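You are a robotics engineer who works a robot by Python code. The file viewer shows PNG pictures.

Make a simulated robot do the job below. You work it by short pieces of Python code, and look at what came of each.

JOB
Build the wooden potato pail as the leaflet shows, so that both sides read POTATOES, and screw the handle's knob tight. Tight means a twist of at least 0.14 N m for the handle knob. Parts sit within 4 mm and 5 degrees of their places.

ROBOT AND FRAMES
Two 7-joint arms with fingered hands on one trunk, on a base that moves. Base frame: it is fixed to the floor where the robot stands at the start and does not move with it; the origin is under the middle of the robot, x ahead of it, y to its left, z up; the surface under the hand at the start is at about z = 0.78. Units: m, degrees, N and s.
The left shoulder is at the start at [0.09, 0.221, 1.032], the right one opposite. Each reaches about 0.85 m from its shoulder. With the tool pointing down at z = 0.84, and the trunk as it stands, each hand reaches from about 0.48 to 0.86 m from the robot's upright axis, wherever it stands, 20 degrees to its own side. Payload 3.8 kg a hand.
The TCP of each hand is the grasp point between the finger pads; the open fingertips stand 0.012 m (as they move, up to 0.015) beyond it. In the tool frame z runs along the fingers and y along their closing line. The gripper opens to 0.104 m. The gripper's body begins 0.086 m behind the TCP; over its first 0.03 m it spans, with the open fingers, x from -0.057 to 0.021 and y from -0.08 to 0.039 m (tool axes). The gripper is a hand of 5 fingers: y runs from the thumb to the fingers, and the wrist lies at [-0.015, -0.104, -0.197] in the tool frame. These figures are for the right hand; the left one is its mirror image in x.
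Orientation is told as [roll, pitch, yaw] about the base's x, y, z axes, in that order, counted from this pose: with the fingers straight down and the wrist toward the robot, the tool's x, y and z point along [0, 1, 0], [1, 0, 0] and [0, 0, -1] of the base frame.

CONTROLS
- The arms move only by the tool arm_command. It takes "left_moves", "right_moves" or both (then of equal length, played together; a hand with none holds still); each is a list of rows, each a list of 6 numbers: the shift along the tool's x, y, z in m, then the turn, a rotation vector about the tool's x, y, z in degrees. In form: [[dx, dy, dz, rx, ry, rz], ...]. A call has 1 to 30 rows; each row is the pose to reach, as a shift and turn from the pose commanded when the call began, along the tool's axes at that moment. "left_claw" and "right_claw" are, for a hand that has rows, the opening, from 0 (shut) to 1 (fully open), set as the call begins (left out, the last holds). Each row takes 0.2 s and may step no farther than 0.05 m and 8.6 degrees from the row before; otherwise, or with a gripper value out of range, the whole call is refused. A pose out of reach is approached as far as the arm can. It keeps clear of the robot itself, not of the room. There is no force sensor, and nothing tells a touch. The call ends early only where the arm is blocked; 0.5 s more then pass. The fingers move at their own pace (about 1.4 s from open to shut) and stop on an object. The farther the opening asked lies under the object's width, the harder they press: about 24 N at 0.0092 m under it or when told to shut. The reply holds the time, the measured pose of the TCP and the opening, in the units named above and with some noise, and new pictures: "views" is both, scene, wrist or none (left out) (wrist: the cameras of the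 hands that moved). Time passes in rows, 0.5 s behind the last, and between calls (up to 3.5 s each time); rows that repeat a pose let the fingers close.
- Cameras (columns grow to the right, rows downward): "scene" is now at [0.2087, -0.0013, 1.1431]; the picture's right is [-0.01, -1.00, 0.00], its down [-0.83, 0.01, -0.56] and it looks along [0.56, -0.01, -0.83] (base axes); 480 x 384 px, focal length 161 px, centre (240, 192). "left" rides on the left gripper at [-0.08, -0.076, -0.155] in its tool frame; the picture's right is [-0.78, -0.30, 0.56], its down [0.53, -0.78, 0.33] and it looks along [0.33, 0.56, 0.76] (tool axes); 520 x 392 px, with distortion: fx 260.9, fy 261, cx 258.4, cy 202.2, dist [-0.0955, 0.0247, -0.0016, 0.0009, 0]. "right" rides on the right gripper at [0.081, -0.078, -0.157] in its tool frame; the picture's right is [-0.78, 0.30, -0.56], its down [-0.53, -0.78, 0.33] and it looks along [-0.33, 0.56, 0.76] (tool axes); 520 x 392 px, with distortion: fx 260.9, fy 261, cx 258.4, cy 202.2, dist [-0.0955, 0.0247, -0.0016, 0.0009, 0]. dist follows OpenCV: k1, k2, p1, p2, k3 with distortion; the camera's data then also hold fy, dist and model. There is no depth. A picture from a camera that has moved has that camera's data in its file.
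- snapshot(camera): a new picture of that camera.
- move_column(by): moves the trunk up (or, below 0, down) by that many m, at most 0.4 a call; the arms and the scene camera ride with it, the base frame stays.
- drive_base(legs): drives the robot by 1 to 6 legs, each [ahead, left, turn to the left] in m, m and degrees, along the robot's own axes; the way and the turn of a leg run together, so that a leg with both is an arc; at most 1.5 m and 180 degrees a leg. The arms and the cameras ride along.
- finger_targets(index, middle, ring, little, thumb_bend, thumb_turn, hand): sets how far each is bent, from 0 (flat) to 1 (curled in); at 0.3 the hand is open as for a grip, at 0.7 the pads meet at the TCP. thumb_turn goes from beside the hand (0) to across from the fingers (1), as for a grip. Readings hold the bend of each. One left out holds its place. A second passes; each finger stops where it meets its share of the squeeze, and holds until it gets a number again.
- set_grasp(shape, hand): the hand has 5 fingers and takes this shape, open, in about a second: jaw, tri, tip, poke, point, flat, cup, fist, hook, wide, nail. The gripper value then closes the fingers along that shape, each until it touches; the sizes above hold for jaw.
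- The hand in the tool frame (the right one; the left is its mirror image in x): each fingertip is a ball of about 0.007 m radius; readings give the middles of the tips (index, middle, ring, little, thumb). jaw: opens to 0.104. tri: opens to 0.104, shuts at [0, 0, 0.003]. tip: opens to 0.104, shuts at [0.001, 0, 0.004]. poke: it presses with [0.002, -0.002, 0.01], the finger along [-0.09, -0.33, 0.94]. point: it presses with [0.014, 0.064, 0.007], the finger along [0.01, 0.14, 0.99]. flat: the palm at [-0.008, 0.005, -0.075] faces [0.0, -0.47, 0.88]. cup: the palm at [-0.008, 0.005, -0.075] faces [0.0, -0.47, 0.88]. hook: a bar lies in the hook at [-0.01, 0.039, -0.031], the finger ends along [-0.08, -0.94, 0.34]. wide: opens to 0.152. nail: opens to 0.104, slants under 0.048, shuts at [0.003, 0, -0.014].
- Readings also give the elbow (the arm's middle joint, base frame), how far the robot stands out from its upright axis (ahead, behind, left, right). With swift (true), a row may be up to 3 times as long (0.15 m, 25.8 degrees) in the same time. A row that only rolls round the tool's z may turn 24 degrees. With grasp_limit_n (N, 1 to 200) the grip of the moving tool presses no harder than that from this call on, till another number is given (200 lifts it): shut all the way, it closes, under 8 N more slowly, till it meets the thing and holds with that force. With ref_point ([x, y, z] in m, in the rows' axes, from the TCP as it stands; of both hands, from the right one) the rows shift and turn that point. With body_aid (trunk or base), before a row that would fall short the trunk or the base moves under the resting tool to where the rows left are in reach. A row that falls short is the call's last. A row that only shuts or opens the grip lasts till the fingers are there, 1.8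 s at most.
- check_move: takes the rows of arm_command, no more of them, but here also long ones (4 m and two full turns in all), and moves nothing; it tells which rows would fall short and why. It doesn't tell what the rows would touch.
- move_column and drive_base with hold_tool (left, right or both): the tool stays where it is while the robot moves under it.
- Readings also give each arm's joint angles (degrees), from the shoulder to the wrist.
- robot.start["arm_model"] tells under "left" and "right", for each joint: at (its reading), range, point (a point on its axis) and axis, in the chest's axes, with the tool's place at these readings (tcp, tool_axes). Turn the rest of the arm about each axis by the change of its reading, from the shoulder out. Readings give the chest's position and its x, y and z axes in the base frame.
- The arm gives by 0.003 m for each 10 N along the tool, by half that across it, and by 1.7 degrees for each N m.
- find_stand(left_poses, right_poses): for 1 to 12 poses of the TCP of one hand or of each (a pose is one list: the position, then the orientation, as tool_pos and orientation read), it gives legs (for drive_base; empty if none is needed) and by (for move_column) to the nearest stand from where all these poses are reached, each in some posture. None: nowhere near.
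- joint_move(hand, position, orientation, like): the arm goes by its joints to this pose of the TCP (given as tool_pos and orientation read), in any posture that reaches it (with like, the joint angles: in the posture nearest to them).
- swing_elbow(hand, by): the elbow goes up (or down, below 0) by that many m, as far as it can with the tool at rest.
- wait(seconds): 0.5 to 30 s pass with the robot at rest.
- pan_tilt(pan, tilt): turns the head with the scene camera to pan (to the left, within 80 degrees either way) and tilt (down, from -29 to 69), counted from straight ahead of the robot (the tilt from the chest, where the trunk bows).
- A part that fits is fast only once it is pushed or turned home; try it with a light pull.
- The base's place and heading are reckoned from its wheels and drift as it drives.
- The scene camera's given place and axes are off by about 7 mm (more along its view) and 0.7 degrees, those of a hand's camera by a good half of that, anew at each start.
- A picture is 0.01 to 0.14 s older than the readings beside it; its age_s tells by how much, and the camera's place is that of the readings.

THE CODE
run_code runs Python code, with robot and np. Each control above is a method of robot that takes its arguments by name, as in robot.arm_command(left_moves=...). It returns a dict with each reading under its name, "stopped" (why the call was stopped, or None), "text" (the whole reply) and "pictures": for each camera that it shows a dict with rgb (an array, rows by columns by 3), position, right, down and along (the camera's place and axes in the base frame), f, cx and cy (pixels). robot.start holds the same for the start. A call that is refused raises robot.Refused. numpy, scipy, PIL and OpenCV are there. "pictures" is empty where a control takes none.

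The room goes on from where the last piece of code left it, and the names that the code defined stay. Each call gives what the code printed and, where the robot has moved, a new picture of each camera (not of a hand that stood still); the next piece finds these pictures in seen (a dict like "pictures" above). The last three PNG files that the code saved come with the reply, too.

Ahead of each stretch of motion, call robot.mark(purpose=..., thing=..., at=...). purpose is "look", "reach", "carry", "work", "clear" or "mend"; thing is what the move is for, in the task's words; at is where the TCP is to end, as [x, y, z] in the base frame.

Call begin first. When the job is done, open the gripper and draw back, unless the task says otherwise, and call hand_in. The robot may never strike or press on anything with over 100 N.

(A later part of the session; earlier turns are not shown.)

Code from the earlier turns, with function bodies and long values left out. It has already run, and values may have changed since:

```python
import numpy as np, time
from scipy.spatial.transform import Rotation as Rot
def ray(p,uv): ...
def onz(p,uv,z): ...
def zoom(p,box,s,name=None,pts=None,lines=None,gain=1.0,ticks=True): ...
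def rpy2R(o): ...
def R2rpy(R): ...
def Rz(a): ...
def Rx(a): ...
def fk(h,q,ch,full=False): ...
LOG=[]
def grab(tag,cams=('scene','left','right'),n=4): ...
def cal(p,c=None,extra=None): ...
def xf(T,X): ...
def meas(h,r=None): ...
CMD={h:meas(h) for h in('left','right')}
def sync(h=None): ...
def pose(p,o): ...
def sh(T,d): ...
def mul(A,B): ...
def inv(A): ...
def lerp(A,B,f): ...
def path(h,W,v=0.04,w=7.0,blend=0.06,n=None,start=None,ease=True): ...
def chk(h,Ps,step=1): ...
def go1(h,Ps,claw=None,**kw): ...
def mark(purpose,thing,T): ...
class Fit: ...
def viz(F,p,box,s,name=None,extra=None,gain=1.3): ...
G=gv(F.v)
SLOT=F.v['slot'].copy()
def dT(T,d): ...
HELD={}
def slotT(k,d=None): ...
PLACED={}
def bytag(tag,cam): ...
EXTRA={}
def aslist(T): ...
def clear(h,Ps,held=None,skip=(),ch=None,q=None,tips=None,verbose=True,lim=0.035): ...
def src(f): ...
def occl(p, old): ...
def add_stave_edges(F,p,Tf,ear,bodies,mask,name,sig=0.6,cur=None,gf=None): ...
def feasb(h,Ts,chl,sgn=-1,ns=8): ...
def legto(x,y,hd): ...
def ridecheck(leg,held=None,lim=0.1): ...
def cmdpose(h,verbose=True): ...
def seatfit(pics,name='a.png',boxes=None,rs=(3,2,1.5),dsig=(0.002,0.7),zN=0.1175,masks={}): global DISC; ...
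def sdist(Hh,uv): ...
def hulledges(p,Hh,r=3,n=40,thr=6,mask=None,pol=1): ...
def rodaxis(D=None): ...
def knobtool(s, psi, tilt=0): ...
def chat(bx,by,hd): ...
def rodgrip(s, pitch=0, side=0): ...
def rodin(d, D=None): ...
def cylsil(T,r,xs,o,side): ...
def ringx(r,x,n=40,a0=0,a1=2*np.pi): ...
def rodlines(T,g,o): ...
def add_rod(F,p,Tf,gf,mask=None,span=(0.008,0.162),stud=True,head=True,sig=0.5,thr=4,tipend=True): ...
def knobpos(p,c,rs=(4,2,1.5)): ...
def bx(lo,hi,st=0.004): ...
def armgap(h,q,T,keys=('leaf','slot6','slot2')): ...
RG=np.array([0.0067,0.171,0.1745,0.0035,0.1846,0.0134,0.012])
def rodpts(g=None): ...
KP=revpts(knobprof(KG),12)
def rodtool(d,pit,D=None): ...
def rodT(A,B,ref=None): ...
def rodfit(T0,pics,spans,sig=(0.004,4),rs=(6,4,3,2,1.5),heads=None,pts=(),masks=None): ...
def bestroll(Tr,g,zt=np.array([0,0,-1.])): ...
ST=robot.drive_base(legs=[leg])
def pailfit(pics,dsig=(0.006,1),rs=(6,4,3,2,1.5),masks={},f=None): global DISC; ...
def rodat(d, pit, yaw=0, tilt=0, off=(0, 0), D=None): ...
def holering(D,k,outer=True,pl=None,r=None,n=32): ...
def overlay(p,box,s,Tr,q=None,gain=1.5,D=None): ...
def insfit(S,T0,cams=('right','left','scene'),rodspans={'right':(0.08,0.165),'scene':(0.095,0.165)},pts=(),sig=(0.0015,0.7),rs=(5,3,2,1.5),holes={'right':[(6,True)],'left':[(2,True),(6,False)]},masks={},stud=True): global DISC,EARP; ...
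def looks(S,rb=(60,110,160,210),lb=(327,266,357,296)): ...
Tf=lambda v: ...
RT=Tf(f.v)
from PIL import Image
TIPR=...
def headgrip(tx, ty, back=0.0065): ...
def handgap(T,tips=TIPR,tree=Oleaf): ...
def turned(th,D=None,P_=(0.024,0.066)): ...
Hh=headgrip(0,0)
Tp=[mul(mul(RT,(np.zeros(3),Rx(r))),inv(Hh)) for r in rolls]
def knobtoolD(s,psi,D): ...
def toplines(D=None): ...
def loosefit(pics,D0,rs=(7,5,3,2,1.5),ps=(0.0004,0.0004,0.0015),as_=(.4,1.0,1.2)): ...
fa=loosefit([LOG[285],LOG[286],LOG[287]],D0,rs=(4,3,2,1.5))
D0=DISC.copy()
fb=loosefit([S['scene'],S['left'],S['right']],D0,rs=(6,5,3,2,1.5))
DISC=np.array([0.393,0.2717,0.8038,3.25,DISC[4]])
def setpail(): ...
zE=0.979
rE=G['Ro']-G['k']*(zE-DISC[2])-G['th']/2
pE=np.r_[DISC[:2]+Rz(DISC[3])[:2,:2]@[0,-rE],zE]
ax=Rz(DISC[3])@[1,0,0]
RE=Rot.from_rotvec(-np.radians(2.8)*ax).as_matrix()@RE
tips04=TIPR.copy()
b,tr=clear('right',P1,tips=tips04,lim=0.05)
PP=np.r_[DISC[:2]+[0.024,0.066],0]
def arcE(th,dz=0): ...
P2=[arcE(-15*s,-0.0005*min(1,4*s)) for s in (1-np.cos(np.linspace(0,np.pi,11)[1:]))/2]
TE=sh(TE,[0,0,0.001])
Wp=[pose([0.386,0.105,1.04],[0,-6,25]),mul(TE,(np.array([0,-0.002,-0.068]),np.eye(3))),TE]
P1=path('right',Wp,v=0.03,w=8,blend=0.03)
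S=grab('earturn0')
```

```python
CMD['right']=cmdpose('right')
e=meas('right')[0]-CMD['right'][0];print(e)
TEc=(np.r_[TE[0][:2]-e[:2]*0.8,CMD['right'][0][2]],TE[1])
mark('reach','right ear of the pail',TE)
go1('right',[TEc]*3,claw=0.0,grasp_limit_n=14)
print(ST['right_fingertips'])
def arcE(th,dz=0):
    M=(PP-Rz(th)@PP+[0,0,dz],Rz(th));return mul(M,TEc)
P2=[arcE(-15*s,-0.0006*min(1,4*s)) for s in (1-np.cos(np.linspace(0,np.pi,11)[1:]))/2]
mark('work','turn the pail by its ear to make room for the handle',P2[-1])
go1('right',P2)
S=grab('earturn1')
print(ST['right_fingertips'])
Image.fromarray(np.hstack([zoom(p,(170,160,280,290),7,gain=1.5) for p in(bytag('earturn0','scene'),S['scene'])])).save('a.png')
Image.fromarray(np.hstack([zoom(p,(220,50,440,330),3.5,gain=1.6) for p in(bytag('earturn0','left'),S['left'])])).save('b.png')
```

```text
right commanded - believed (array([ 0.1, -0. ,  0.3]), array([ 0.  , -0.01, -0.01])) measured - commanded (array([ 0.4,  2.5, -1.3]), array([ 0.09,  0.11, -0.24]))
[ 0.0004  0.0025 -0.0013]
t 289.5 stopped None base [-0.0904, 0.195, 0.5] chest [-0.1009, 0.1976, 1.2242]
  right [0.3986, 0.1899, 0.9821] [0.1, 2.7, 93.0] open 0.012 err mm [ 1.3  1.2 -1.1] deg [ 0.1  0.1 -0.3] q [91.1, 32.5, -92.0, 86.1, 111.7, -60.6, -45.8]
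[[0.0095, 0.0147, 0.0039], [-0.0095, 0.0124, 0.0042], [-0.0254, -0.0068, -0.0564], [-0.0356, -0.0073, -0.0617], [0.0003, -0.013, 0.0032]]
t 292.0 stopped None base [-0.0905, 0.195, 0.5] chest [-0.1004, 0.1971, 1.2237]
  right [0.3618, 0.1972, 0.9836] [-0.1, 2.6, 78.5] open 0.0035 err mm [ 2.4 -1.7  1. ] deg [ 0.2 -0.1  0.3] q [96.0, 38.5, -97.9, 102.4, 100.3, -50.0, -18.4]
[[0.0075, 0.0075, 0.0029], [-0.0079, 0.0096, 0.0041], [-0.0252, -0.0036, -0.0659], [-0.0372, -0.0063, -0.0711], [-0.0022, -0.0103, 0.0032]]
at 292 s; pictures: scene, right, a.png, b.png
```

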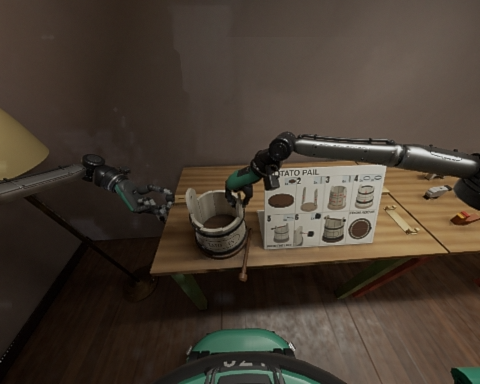

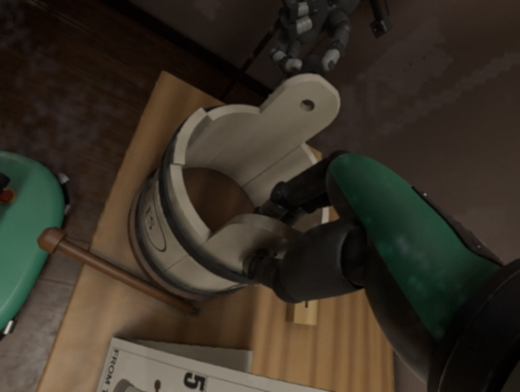

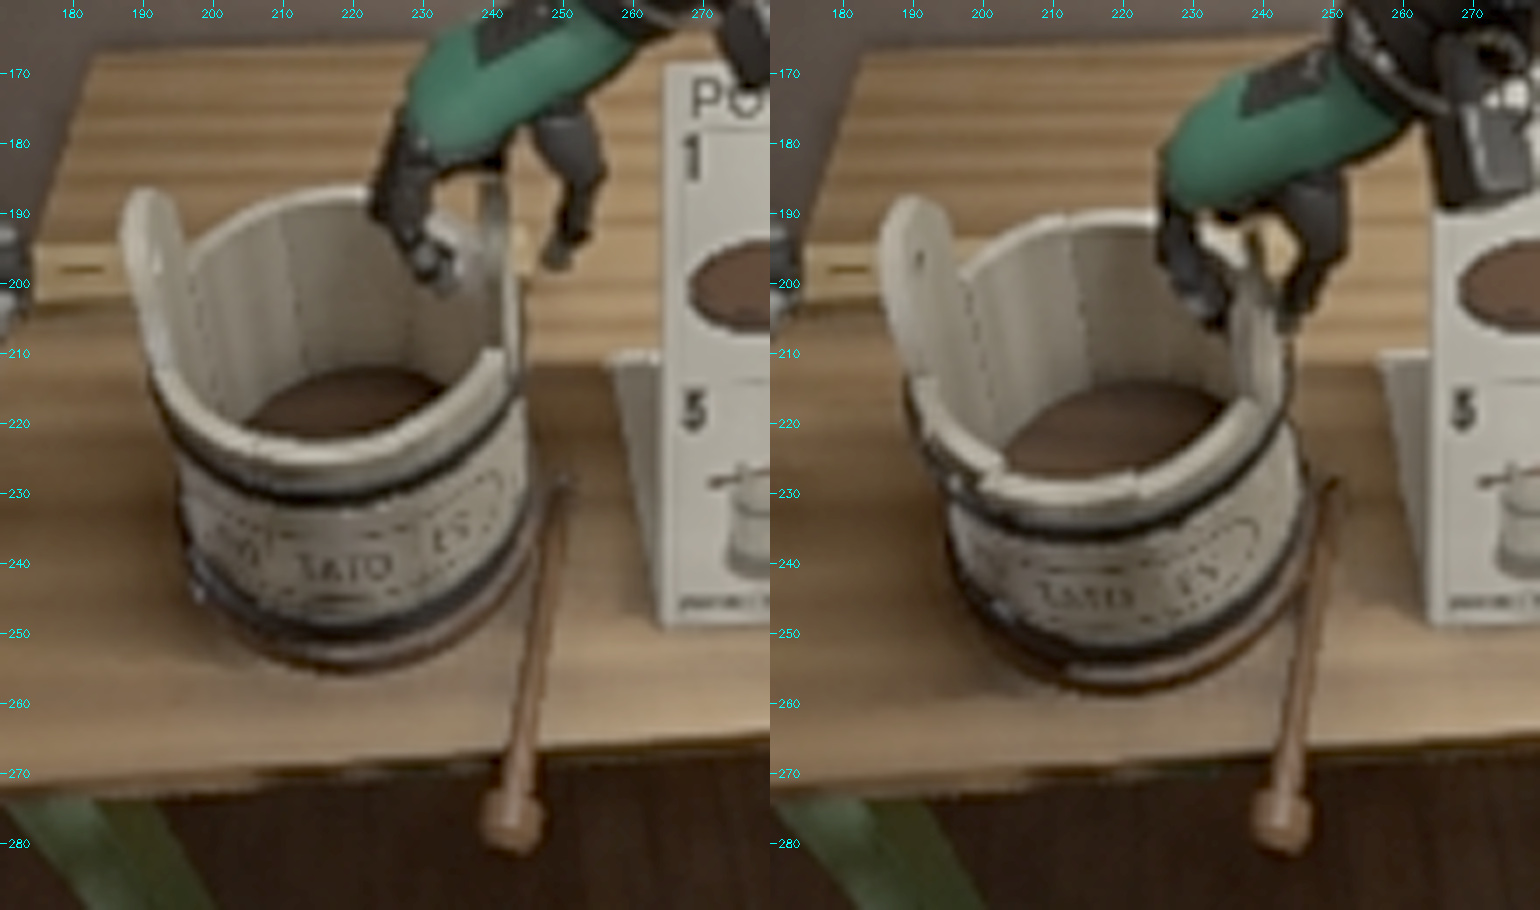

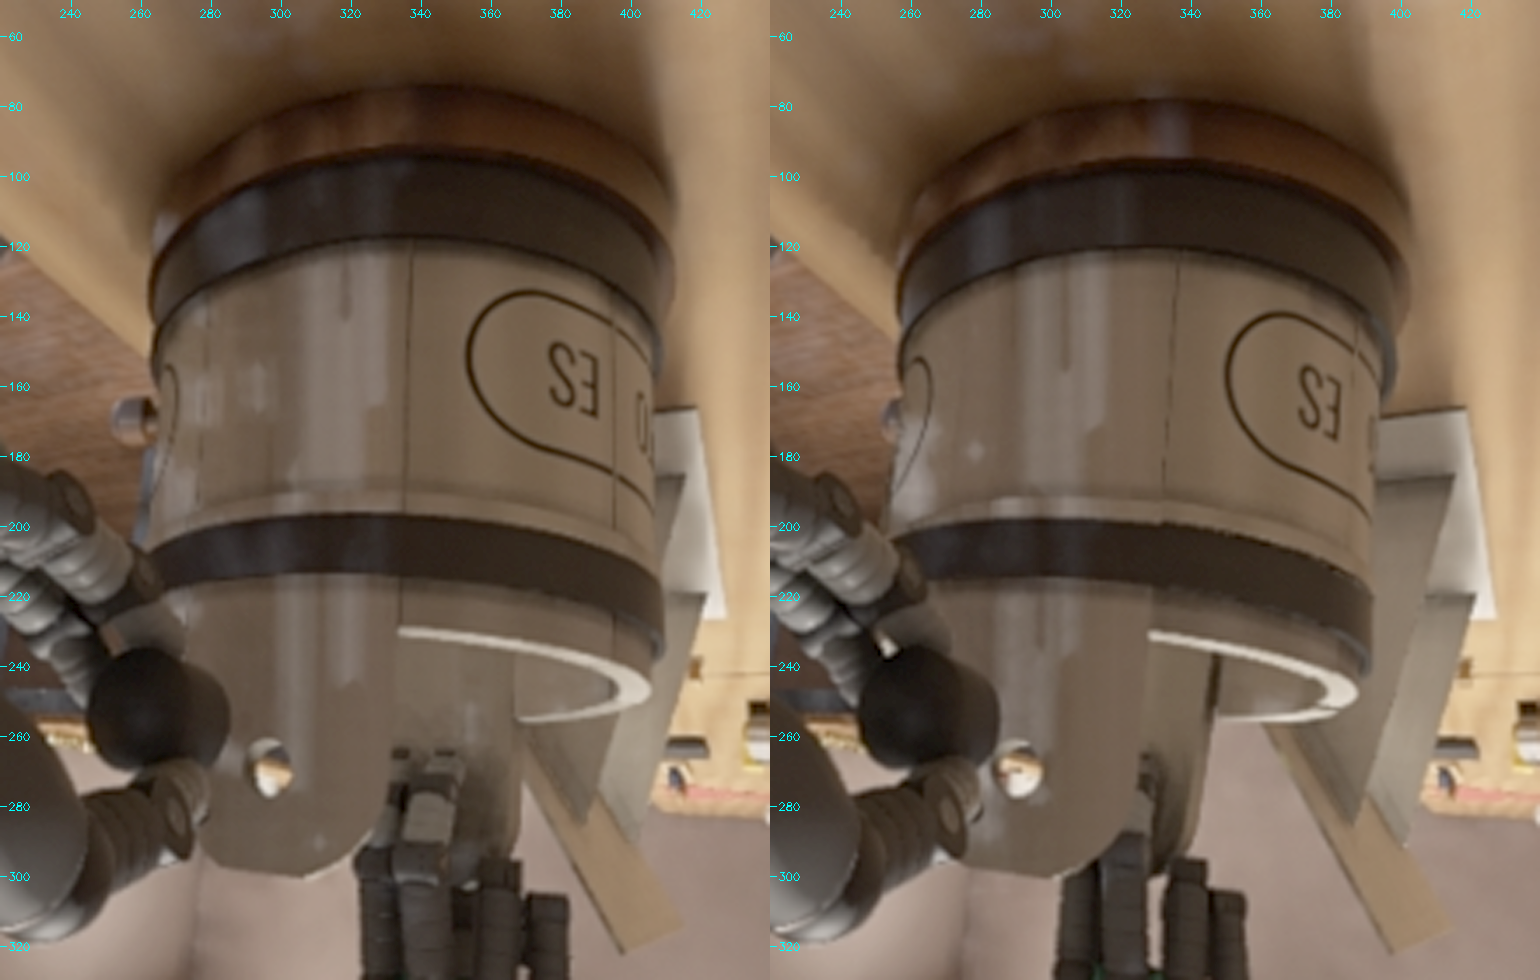

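```python
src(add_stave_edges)
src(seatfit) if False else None
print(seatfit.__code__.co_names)
Image.fromarray(np.hstack([zoom(p,(110,60,350,320),4,gain=1.6) for p in(bytag('earturn0','right'),S['right'])])).save('a.png')
```

```text
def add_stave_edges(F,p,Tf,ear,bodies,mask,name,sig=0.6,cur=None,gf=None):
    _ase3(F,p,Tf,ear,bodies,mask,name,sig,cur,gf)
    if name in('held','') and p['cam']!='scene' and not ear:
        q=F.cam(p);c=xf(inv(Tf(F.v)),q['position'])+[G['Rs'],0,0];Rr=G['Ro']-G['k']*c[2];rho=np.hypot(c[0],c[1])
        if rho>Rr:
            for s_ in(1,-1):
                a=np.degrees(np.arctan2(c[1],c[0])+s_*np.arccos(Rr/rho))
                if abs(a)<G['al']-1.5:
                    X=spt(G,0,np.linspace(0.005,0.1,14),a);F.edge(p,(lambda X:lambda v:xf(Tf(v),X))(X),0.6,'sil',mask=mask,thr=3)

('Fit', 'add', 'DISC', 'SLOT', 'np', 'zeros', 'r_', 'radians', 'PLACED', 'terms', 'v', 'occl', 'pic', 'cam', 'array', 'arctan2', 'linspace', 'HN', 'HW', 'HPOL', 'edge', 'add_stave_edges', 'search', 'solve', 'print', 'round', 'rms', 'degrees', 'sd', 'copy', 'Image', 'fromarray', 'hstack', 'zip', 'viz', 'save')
at 292 s; pictures: a.png
```

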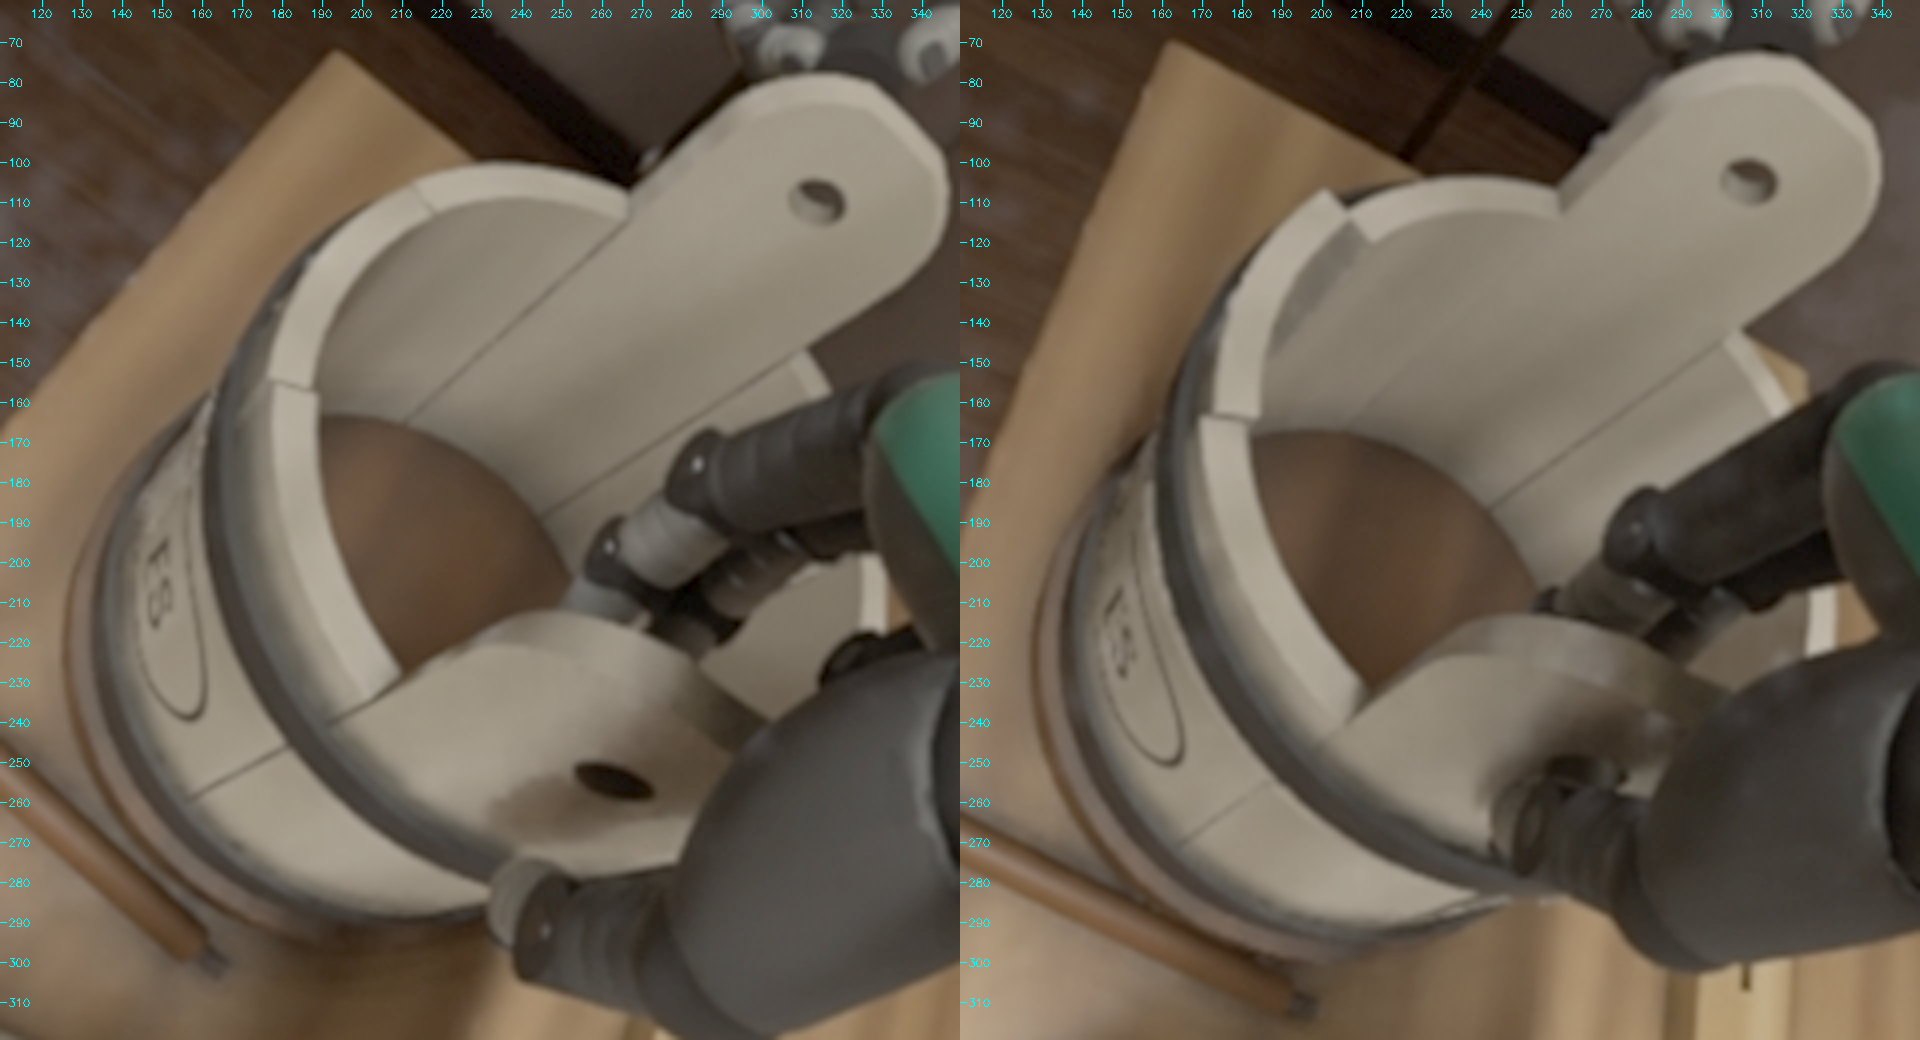

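```python
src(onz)
A0=cal(bytag('earturn0','right'));A1=cal(S['right'])
def o_(p,uv,z):
    d=ray(p,np.array(uv,float));d=np.array(d).reshape(-1);o=np.array(p['position']);return o+d*(z-o[2])/d[2]
X0=np.array([o_(A0,(211,166),.804),o_(A0,(245,188.5),.804),o_(A0,(157,260),.826)])
X1=np.array([o_(A1,(206,168),.804),o_(A1,(241.5,186.5),.804),o_(A1,(164,271.5),.826)])
print(X0,X1)
a=X0[:,:2]-X0[:,:2].mean(0);b=X1[:,:2]-X1[:,:2].mean(0)
th=np.degrees(np.arctan2(np.sum(a[:,0]*b[:,1]-a[:,1]*b[:,0]),np.sum(a*b)));c=X1[:,:2].mean(0)+Rz(th)[:2,:2]@(DISC[:2]-X0[:,:2].mean(0));print(th,c,c-DISC[:2])
DNow=np.r_[c,DISC[2],DISC[3]+th,DISC[4]]
pE1=np.r_[DNow[:2]+Rz(DNow[3])[:2,:2]@[0,-rE],zE];print('unloaded ear',pE1,'hand',meas('right')[0])
for D_ in (DNow,):
    out=[]
    for roll in range(-90,30,15):
        g=min(handgap(mul(rodat(d,roll,yaw=0,D=D_),inv(Hh))) for d in(0.19,0.14,0.1,0.06,0.03,0.0))
        out.append(f'{roll}:{g[0]*1e3:.0f}{g[1]}')
    print(out)
```

```text
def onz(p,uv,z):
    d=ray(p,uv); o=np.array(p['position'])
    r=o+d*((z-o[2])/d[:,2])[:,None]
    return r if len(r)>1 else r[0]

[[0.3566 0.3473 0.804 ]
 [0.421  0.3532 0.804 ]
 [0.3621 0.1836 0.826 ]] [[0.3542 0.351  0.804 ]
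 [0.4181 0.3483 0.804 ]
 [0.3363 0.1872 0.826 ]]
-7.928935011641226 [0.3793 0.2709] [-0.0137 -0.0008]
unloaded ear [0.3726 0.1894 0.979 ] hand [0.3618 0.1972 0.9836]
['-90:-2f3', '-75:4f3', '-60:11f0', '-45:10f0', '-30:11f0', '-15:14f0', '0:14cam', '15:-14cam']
at 292 s; pictures: none, as the robot has not moved
```

```python
Mn=(np.r_[DNow[:2],0]-Rz(th)@np.r_[DISC[:2],0],Rz(th))
Tn=mul(Mn,TEc);Tn=sh(Tn,[0.0005,0,-0.0008])
print(Tn[0],R2rpy(Tn[1]))
mark('work','let the ear spring upright',Tn)
go1('right',path('right',[Tn],n=4))
Tup=mul(Tn,(np.array([0,0,-0.066]),np.eye(3)))
mark('clear','right ear of the pail',Tup)
go1('right',[Tn]+path('right',[Tup],n=4),claw=0.4,grasp_limit_n=200)
S=grab('earturn2')
fb=loosefit([S['scene'],S['left'],S['right']],DNow,rs=(7,5,3,2,1.5))
Image.fromarray(np.hstack([zoom(S['right'],(110,100,350,360),3.6,gain=1.6)[:936],zoom(S['left'],(220,50,440,330),3.35,gain=1.6)[:936]])).save('a.png')
Image.fromarray(np.hstack([viz(fb,S['right'],(110,100,350,360),3.6)[:936],zoom(S['scene'],(170,160,280,290),7.2,gain=1.5)[:936]])).save('b.png')
```

```text
[0.3726 0.1881 0.9824] [ 0.      2.8    85.3211]
t 293.2 stopped None base [-0.0905, 0.195, 0.5] chest [-0.1007, 0.1977, 1.2237]
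  right [0.3742, 0.1876, 0.9823] [-0.1, 2.7, 85.2] open 0.0029 err mm [ 1.6 -0.5 -0.1] deg [ 0.1 -0.1 -0.1] q [93.6, 37.8, -95.2, 97.3, 106.1, -54.2, -31.6]
t 295.9 stopped None base [-0.0905, 0.195, 0.5] chest [-0.1018, 0.1968, 1.2252]
  right [0.3727, 0.1921, 1.047] [-0.2, 2.9, 85.1] open 0.0416 err mm [-0.2  0.8 -1.3] deg [-0.1 -0.2 -0.2] q [99.0, 37.5, -91.7, 97.5, 109.7, -59.9, -28.8]
disc [ 0.3806  0.2703  0.804  -4.1452  0.0905] rms 0.45
0 [0.1 0.  0.6] [ 0.  -0.  -0.1] sd z 0.6
1 [-0.3  0.   1. ] [-0.1  0.6 -0.4] sd z 0.5
2 [ 0.2  0.  -0.8] [ 0.  -0.   0.4] sd z 0.5
3 [-0.1 -0.  -0.2] [ 0.1 -0.1  0.3] sd z 0.8
4 [-0.  -0.   0.3] [ 0.1 -0.3  0.3] sd z 0.9
5 [-0.   0.   0.7] [-0.1 -0.3 -0.4] sd z 1.2
6 [ 0.  0. -1.] [-0.1 -0.2 -0.2] sd z 0.6
7 [ 0.  -0.   0.8] [-0.  -0.1  0.1] sd z 0.6
at 296 s; pictures: scene, right, a.png, b.png
```

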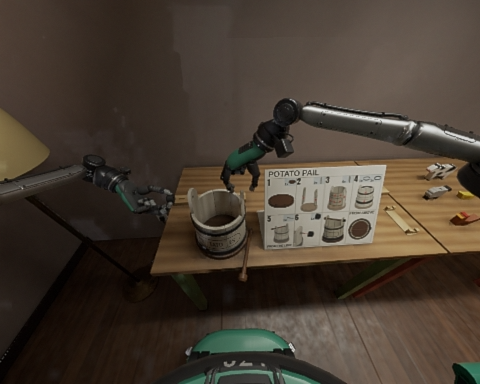

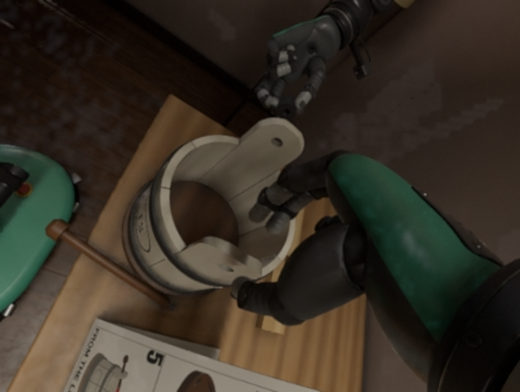

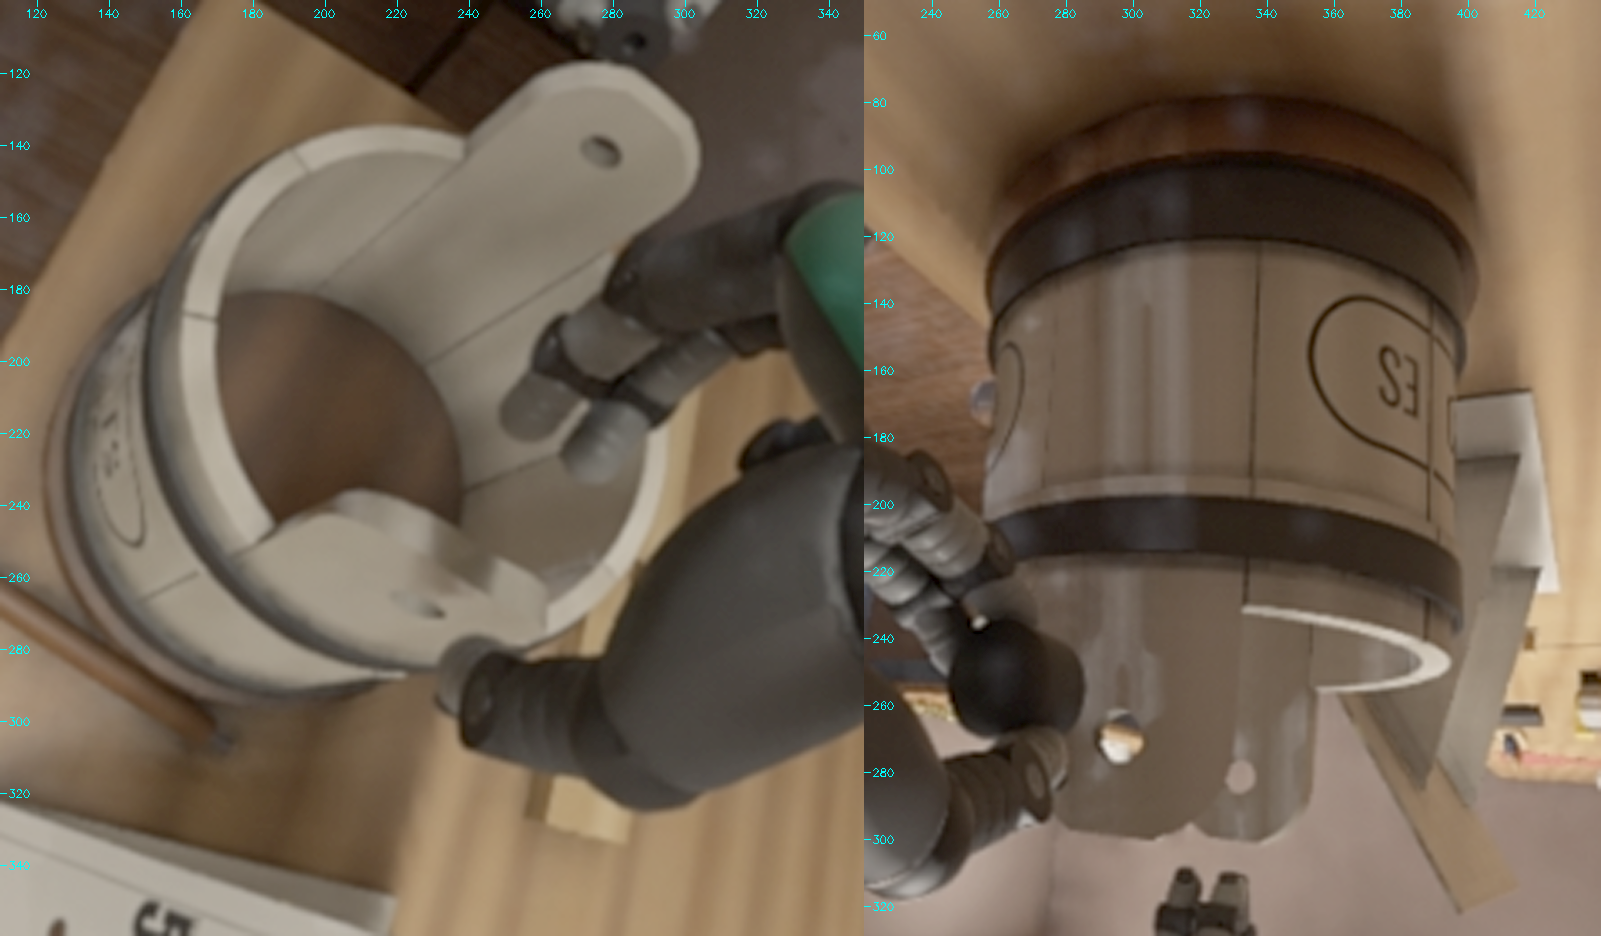

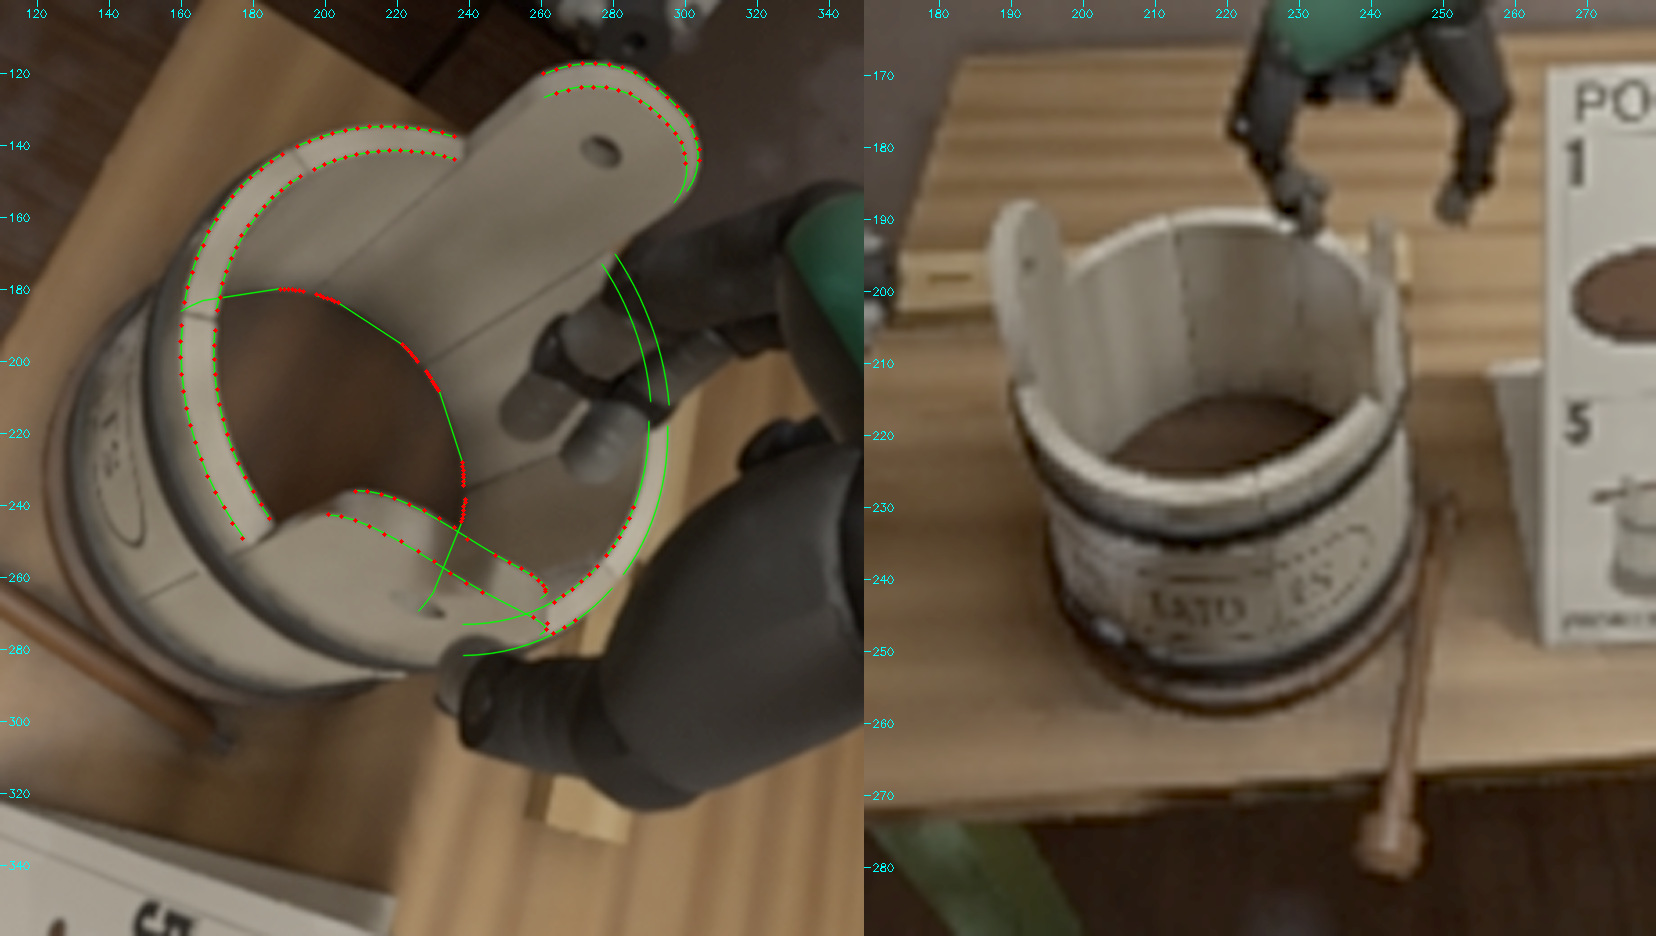

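```python
DISC=fb.v['disc'].copy();DISC[2]-=0.0009
Mm=(np.r_[DISC[:2],0]-Rz(DISC[3]-3.25)@np.r_[0.393,0.2717,0],Rz(DISC[3]-3.25));setpail()
RT_old=RT
RTn,fr=rodfit(RT,[S['right'],S['scene']],[(0.008,0.15),(0.008,0.15)],sig=(0.003,2),rs=(4,3,2,1.5),heads=[True,False])
print(RTn[0],np.degrees(np.arctan2(RTn[1][1,0],RTn[1][0,0])),RTn[1][2,0])
Image.fromarray(np.hstack([overlay(S['right'],(35,205,185,320),8,RTn)[:900],overlay(S['scene'],(225,222,265,285),14.3,RTn)[:900]])).save('a.png')
for tx,ty in [(0,0),(-6,0),(0,-5),(0,5)]:
    Hh_=headgrip(tx,ty);out=[]
    for roll in range(-75,20,15):
        g=min(handgap(mul(rodat(d,roll,yaw=y_),inv(Hh_))) for d,y_ in((0.19,0),(0.14,0),(0.1,0),(0.06,0),(0.03,0),(0.0,0)))
        out.append(f'{roll}:{g[0]*1e3:.0f}{g[1]}')
    print(tx,ty,out)
for roll in(-60,-10):print([(d,round(handgap(mul(rodat(d,roll),inv(Hh)))[0]*1e3)) for d in(0.2,0.19,0.14,0.1,0.06,0.03,0.0)])
```

```text
rod off [-0.4 -0.6  3. ] [2.3 0.1] sd [1.1 0.9 1.6] [1.4 0.2] rms 0.74
[0.2248 0.1899 0.7919] -11.351330333450647 -0.03977721741628007
0 0 ['-75:1f3', '-60:8f0', '-45:7f0', '-30:8f0', '-15:12f0', '0:11cam', '15:-17cam']
-6 0 ['-75:0f3', '-60:8f1', '-45:8f0', '-30:10f0', '-15:14f0', '0:21f0', '15:-0cam']
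0 -5 ['-75:8f3', '-60:12f0', '-45:10f0', '-30:11f0', '-15:14f0', '0:19f0', '15:-7cam']
0 5 ['-75:-4f3', '-60:5f0', '-45:4f0', '-30:5f0', '-15:9f0', '0:2cam', '15:-21cam']
[(0.2, 24), (0.19, 23), (0.14, 18), (0.1, 14), (0.06, 11), (0.03, 8), (0.0, 12)]
[(0.2, 29), (0.19, 28), (0.14, 23), (0.1, 19), (0.06, 16), (0.03, 13), (0.0, 14)]
at 296 s; pictures: a.png
```

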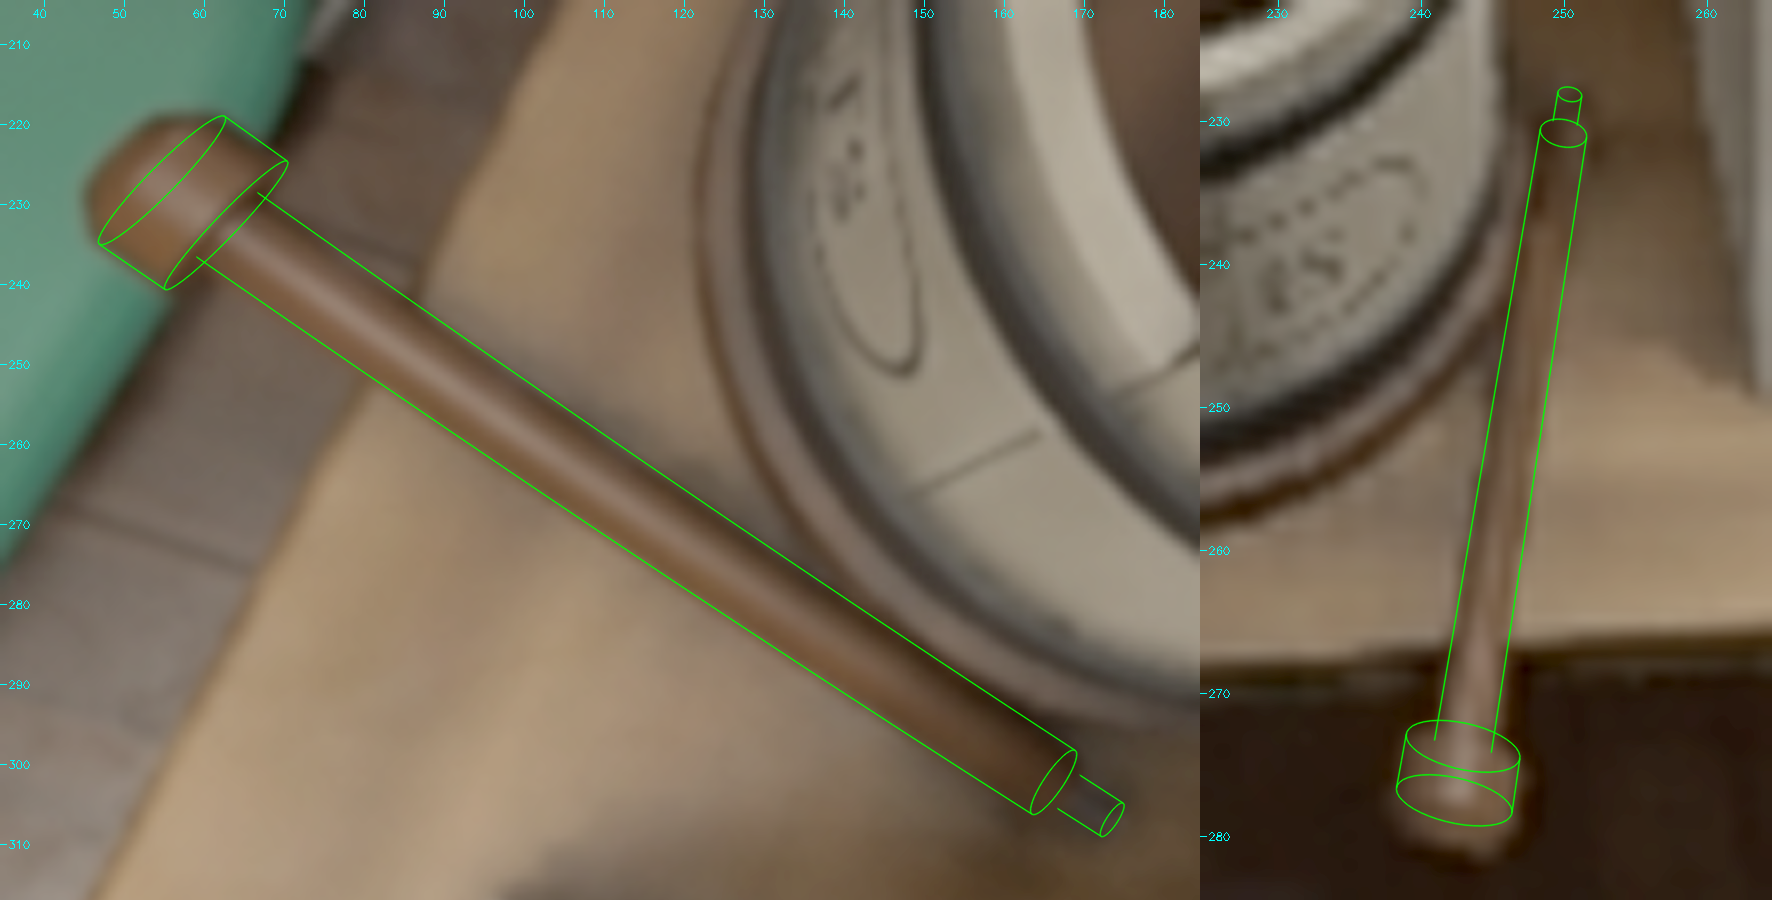

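```python
Hh=headgrip(-2,-2)
stands=[(x,y,h) for x in(-0.18,-0.21,-0.24) for y in(0.24,0.30,0.36) for h in(-10,-4)]
chl=[chat(*s) for s in stands]
Tp=[mul(mul(RT,(np.zeros(3),Rx(r))),inv(Hh)) for r in (-30,0,30)]
Ti=[mul(rodat(d,-10),inv(Hh)) for d in(0.2,0.0)]
mg,qq=feasb('right',Tp+Ti,chl,sgn=-1,ns=10)
psis=list(range(-150,61,30))
Tk=[knobtool(0.11,p) for p in psis]
mk,qk=feasb('left',Tk,chl,sgn=-1,ns=12)
print(psis)
for s,m,a in zip(stands,mg,mk):print(s,np.round(m).astype(int),np.round(a).astype(int))
i=stands.index((-0.21,0.30,-10));print(np.round(qq[i]),np.round(qk[i]))
print(ST['left_joint angles'],ST['right_joint angles'])
```

```text
[-150, -120, -90, -60, -30, 0, 30, 60]
(-0.18, 0.24, -10) [14 30 40 40 55] [-1 17 38 51 53 27 33 -1]
(-0.18, 0.24, -4) [15 33 37 43 54] [-1 12 36 52 57 50 34 22]
(-0.18, 0.3, -10) [21 39 34 30 53] [-1 23 43 54 50 51 37 -1]
(-0.18, 0.3, -4) [18 35 32 37 53] [-1 17 40 58 55 48 35 28]
(-0.18, 0.36, -10) [23 35 31 20 44] [ 2 27 48 52 48 50 -1 -1]
(-0.18, 0.36, -4) [22 32 28 25 49] [-1 22 42 59 54 47 28 -1]
(-0.21, 0.24, -10) [21 33 44 36 48] [-1 10 37 52 58 28 34 -1]
(-0.21, 0.24, -4) [23 36 40 40 57] [-1 -1 33 51 56 48 33 -1]
(-0.21, 0.3, -10) [18 39 38 26 49] [-1 16 39 57 57 50 38 26]
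(-0.21, 0.3, -4) [18 34 35 31 51] [-1 -1 36 56 54 47 35 -1]
(-0.21, 0.36, -10) [23 39 35 -1 42] [-1 22 42 60 56 49 41 31]
(-0.21, 0.36, -4) [20 36 32 12 47] [-1 12 40 60 59 44 39 13]
(-0.24, 0.24, -10) [22 35 46 30 41] [-1 -1 29 50 56 -1 36 -1]
(-0.24, 0.24, -4) [20 33 45 35 52] [-1 -1 26 48 57 46 35 -1]
(-0.24, 0.3, -10) [21 41 43 -1 45] [-1 -1 35 55 58 49 -1 -1]
(-0.24, 0.3, -4) [20 39 39 25 48] [-1 -1 31 54 56 44 37 -1]
(-0.24, 0.36, -10) [29 44 40 -1 38] [-1 -1 43 60 60 45 40 -1]
(-0.24, 0.36, -4) [23 40 36 -1 40] [-1 -1 37 56 55 40 38 -1]
[[  40.   13.  -94.   87.  -18.  -97. -103.]
 [  29.   24.  -80.  100.  -23.  -76.  -91.]
 [  30.   34.  -82.  106.  -26.  -54.  -61.]
 [  70.   33.  -50.   33.  110.  -89.   74.]
 [  67.   30.  -62.   63.  111.  -66.   98.]] [[  81.   23. -103.   16.  162. -113.  127.]
 [  70.   33.  -58.   39.  121.  -99.  115.]
 [  59.   47.  -52.   67.  116.  -76.  101.]
 [  41.   49.  -35.   82.  107.  -58.   82.]
 [  23.   38.  -13.   87.   99.  -50.   52.]
 [  19.   28.   -5.   81.  114.  -47.    7.]
 [  70.   49. -106.   66. -126.  -63.  -86.]
 [  66.   33. -105.   37. -127.  -89. -100.]]
[87.0, 59.3, -102.8, 71.9, 150.9, -84.9, 106.8] [99.0, 37.5, -91.7, 97.5, 109.7, -59.9, -28.8]
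at 296 s; pictures: none, as the robot has not moved
```

```python
stand=(-0.195,0.255,-7);chn=chat(*stand);leg=legto(*stand);print(leg)
ridecheck(leg,held={'left':xf(mul(meas('left'),HELD['left']),KP)})
b=ST['robot x, y, heading'];Bm=mul((np.array([stand[0],stand[1],0]),Rz(stand[2])),inv((np.array([b[0],b[1],0]),Rz(b[2]))))
T0r=mul(Bm,meas('right'));T0l=mul(Bm,meas('left'))
def selfgap(h,q,ch,base):
    pts=fk(h,q,ch,True)[2];return np.round(xf(inv(base),pts[[3,5,6]]),3).tolist()
Bs=(np.array([stand[0],stand[1],0]),Rz(stand[2]))
HELD['right']=Hh
for rp in(0,20):
    Tg=mul(mul(RT,(np.zeros(3),Rx(rp))),inv(Hh))
    Tpre=mul(Tg,(np.array([0.0,0,-0.028]),np.eye(3)))
    Tm=sh(Tpre,[0.02,-0.02,0.10])
    P1=path('right',[Tm,Tpre,Tg],v=0.03,w=8,blend=0.03,start=T0r)
    _,tr=clear('right',P1,ch=chn,tips=tips04,lim=0.05)
    print([np.round(t[0]).astype(int).tolist() for t in tr[::4]],selfgap('right',tr[-4][0],chn,Bs),selfgap('right',tr[-1][0],chn,Bs))
    Tl=sh(Tg,[0.005,-0.01,0.08])
    Tend=mul(rodat(0.2,-10),inv(Hh))
    tipE=xf(rodat(0.2,-10),[RG[4],0,0]);tipL=xf(mul(Tl,Hh),[RG[4],0,0])
    def swing(s):
        R=lerp(Tl,Tend,s)[1];tip=tipL+(tipE-tipL)*np.array([min(1,1.5*s),s**3,min(1,1.6*s)])+np.array([-0.03,0,0])*np.sin(np.pi*s)
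        return (tip-R@xf(Hh,[RG[4],0,0]),R)
    P2=path('right',[Tl]+[swing(s) for s in np.linspace(0,1,9)[1:]],v=0.03,w=7,blend=0.02,start=Tg)
    _,tr2=clear('right',P2,ch=chn,q=tr[-1][0],tips=TIPR,held=rodpts(),skip=('rod',),lim=0.05)
    print([np.round(t[0]).astype(int).tolist() for t in tr2[::3]])
    P3=[mul(rodat(d,-10),inv(Hh)) for d in np.linspace(0.2,0,11)]
    clear('right',P3,ch=chn,q=tr2[-1][0],tips=TIPR,skip=('rod',),lim=0.03)
for ps in(-115,-100):
    Pl=path('left',[knobtool(0.15,ps)],start=T0l,v=0.02);_,tl=clear('left',Pl,ch=chn,held=KP)
Pl=[knobtool(0.11,p) for p in range(-100,61,10)];_,t2=clear('left',Pl,ch=chn,q=tl[-1][0],held=KP);print([(np.round(t[0]).astype(int).tolist(),round(t[1],3)) for t in t2[::2]])
```

```text
[-0.1078, 0.054, -7.5]
left [0.309 0.417 0.991] [('slot2', 47, 'held', 0.36), ('slot1', 69, 'held', 0.0), ('slot3', 55, 'held', 0.5), ('slot4', 95, 'held', 1.0), ('hoopN', 56, 'f0', 0.29), ('lamp', 64, 'wrist', 0.0)]
right [0.264 0.192 1.047] [('leaf', 87, 'thb', 0.0), ('slot6', 21, 'f1', 0.21), ('slot7', 86, 'f1', 0.0), ('slot5', 81, 'f1', 0.57), ('slot4', 85, 'f0', 0.64), ('hoopN', 96, 'f1', 0.71)]
right 21 rows; ik err 0.0 q end [  71.    7. -128.   98.   12.  -87.  -49.] | rod-f1 1@17, table-f1 29@20
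[[99, 37, -91, 98, 108, -61, -29], [100, 31, -96, 104, 90, -67, -33], [101, 24, -105, 113, 69, -73, -36], [98, 14, -118, 118, 46, -82, -38], [86, 5, -132, 112, 23, -91, -42], [71, 7, -128, 98, 12, -87, -49]] [[0.31, -0.22, 1.133], [0.206, 0.021, 0.935], [0.248, 0.017, 0.9]] [[0.292, -0.233, 1.089], [0.225, 0.025, 0.896], [0.267, 0.02, 0.861]]
right 19 rows; ik err 0.0128 q end [ -65.  146.   18.   63.   24.   64. -131.] | hoopW-held 9@1, table-held 10@0, slot6-held 11@0, slot5-held 15@0, table-f1 21@0, slot7-held 26@0, leaf-f0 31@18, leaf-held 31@5, hoopN-held 31@7
[[71, 9, -126, 100, 11, -88, -51], [76, 19, -120, 116, 10, -92, -59], [85, 49, -131, 137, -8, -72, -75], [96, 84, -132, 140, -1, -28, -111], [-29, 123, -6, 124, 59, 16, -161], [-49, 138, 6, 92, 34, 45, -138], [-65, 146, 18, 63, 24, 64, -131]]
right 11 rows; ik err 0.0333 q end [ -65.  146.   41.   87.    2.   32. -108.] | slot6-thb -3@10, leaf-f0 16@8, hoopN-f1 26@10, slot7-f0 28@10, slot5-f1 29@10
right 19 rows; ik err 0.0 q end [  66.   18. -123.  104.   -6.  -78.  -38.] | rod-f0 1@15, table-f1 25@18
[[99, 37, -91, 98, 107, -61, -28], [100, 34, -97, 110, 83, -62, -29], [98, 29, -108, 121, 52, -69, -27], [90, 22, -123, 125, 19, -80, -30], [70, 16, -128, 109, -3, -83, -34]] [[0.296, -0.282, 1.111], [0.203, -0.018, 0.938], [0.246, -0.011, 0.905]] [[0.274, -0.288, 1.071], [0.222, -0.014, 0.896], [0.265, -0.007, 0.863]]
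right 19 rows; ik err 0.0226 q end [  91.   50. -109.   60.  -25.   66. -109.] | hoopW-held 9@0, table-held 11@0, slot6-held 11@0, slot5-held 14@0, table-f1 20@0, slot7-held 26@0, leaf-f0 31@18, leaf-held 31@5, hoopN-held 31@7
[[65, 20, -121, 106, -6, -78, -41], [69, 31, -115, 122, -5, -80, -51], [74, 60, -123, 135, -21, -54, -66], [82, 85, -121, 134, -14, -15, -92], [117, 85, -143, 118, -36, 20, -78], [99, 67, -120, 88, -23, 46, -100], [91, 50, -109, 60, -25, 66, -109]]
right 11 rows; ik err 0.0 q end [ 86.  38. -98.  75. -42.  46. -84.] | slot6-thb -3@10, leaf-f0 16@8, hoopN-f1 26@10, slot7-f0 28@10, slot5-f1 29@10
left 7 rows; ik err 0.0 q end [  78.   39.  -80.   36.  137. -100.  101.] | 
left 7 rows; ik err 0.0 q end [ 76.  49. -79.  53. 136. -85.  94.] | 
left 17 rows; ik err 0.0 q end [ 42.  15.   7.  34. 130. -93. -72.] | slot2-held 8@8, slot2-f1 12@4, hoopN-f0 32@0, slot3-thb 33@15, slot1-f0 33@2
[([74, 48, -77, 58, 134, -81, 99], np.float64(0.0)), ([67, 55, -70, 72, 130, -66, 87], np.float64(0.0)), ([57, 59, -63, 80, 129, -51, 71], np.float64(0.0)), ([45, 60, -52, 85, 132, -40, 49], np.float64(0.0)), ([30, 54, -35, 84, 136, -37, 22], np.float64(0.0)), ([22, 40, -18, 80, 135, -44, -3], np.float64(0.0)), ([22, 27, -6, 70, 133, -57, -26], np.float64(0.0)), ([29, 18, 2, 56, 132, -74, -49], np.float64(0.0)), ([42, 15, 7, 34, 130, -93, -72], np.float64(0.0))]
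at 296 s; pictures: none, as the robot has not moved
```

```python
Tg=mul(mul(RT,(np.zeros(3),Rx(20))),inv(Hh))
mark('reach','handle rod',Tg)
ST=robot.drive_base(legs=[leg]);print(ST['stopped'],ST['robot x, y, heading'],ST['chest position'])
sync();CMD['right']=cmdpose('right');CMD['left']=cmdpose('left')
S=grab('stand5')
fb=loosefit([S['scene'],S['left'],S['right']],DISC,rs=(7,5,3,2,1.5))
print(np.round((fb.v['disc']-DISC)*[1e3,1e3,1e3,1,1],1))
Image.fromarray(np.hstack([zoom(S['left'],(0,0,520,392),1.9,gain=1.4),zoom(cal(S['right']),(0,0,520,392),1.9,gain=1.4,lines=rodlines(RT,RG,cal(S['right'])['position']))])).save('a.png')
```

```text
None [-0.2029, 0.2556, -6.8] [-0.2113, 0.2598, 1.2246]
right commanded - believed (array([ 0.6, -0.2, -0.6]), array([-0.06,  0.05,  0.07])) measured - commanded (array([-0.6,  0.2,  0.6]), array([ 0.06, -0.05, -0.07]))
left commanded - believed (array([-0.2, -1.1, -0.5]), array([ 0.05,  0.17, -0.06])) measured - commanded (array([0.2, 1.1, 0.5]), array([-0.05, -0.17,  0.06]))
disc [ 0.3795  0.271   0.8037 -4.9544  0.0905] rms 0.58
0 [-0.1  0.   0.4] [-0.   0.4 -0.3] sd z 0.6
1 [ 0.1 -0.  -0.8] [0.2 3.2 0.5] sd z 0.6
2 [-0.   0.  -0.8] [-0.2 -0.4  0.3] sd z 0.5
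3 [-0.1 -0.   0.5] [ 0.  -0.6  0. ] sd z 0.6
4 [-0.  -0.   0.8] [ 0.1 -0.6  0.2] sd z 0.6
5 [-0.   0.1  0.7] [-0.2 -0.2 -0.7] sd z 0.6
6 [-0.  -0.1  1.3] [ 0.4  0.1 -0.1] sd z 0.7
7 [0.  0.  1.2] [-0.  -1.  -0.2] sd z 0.7
[-1.1  0.7  0.5 -0.8 -0. ]
at 298 s; pictures: scene, right, left, a.png
```

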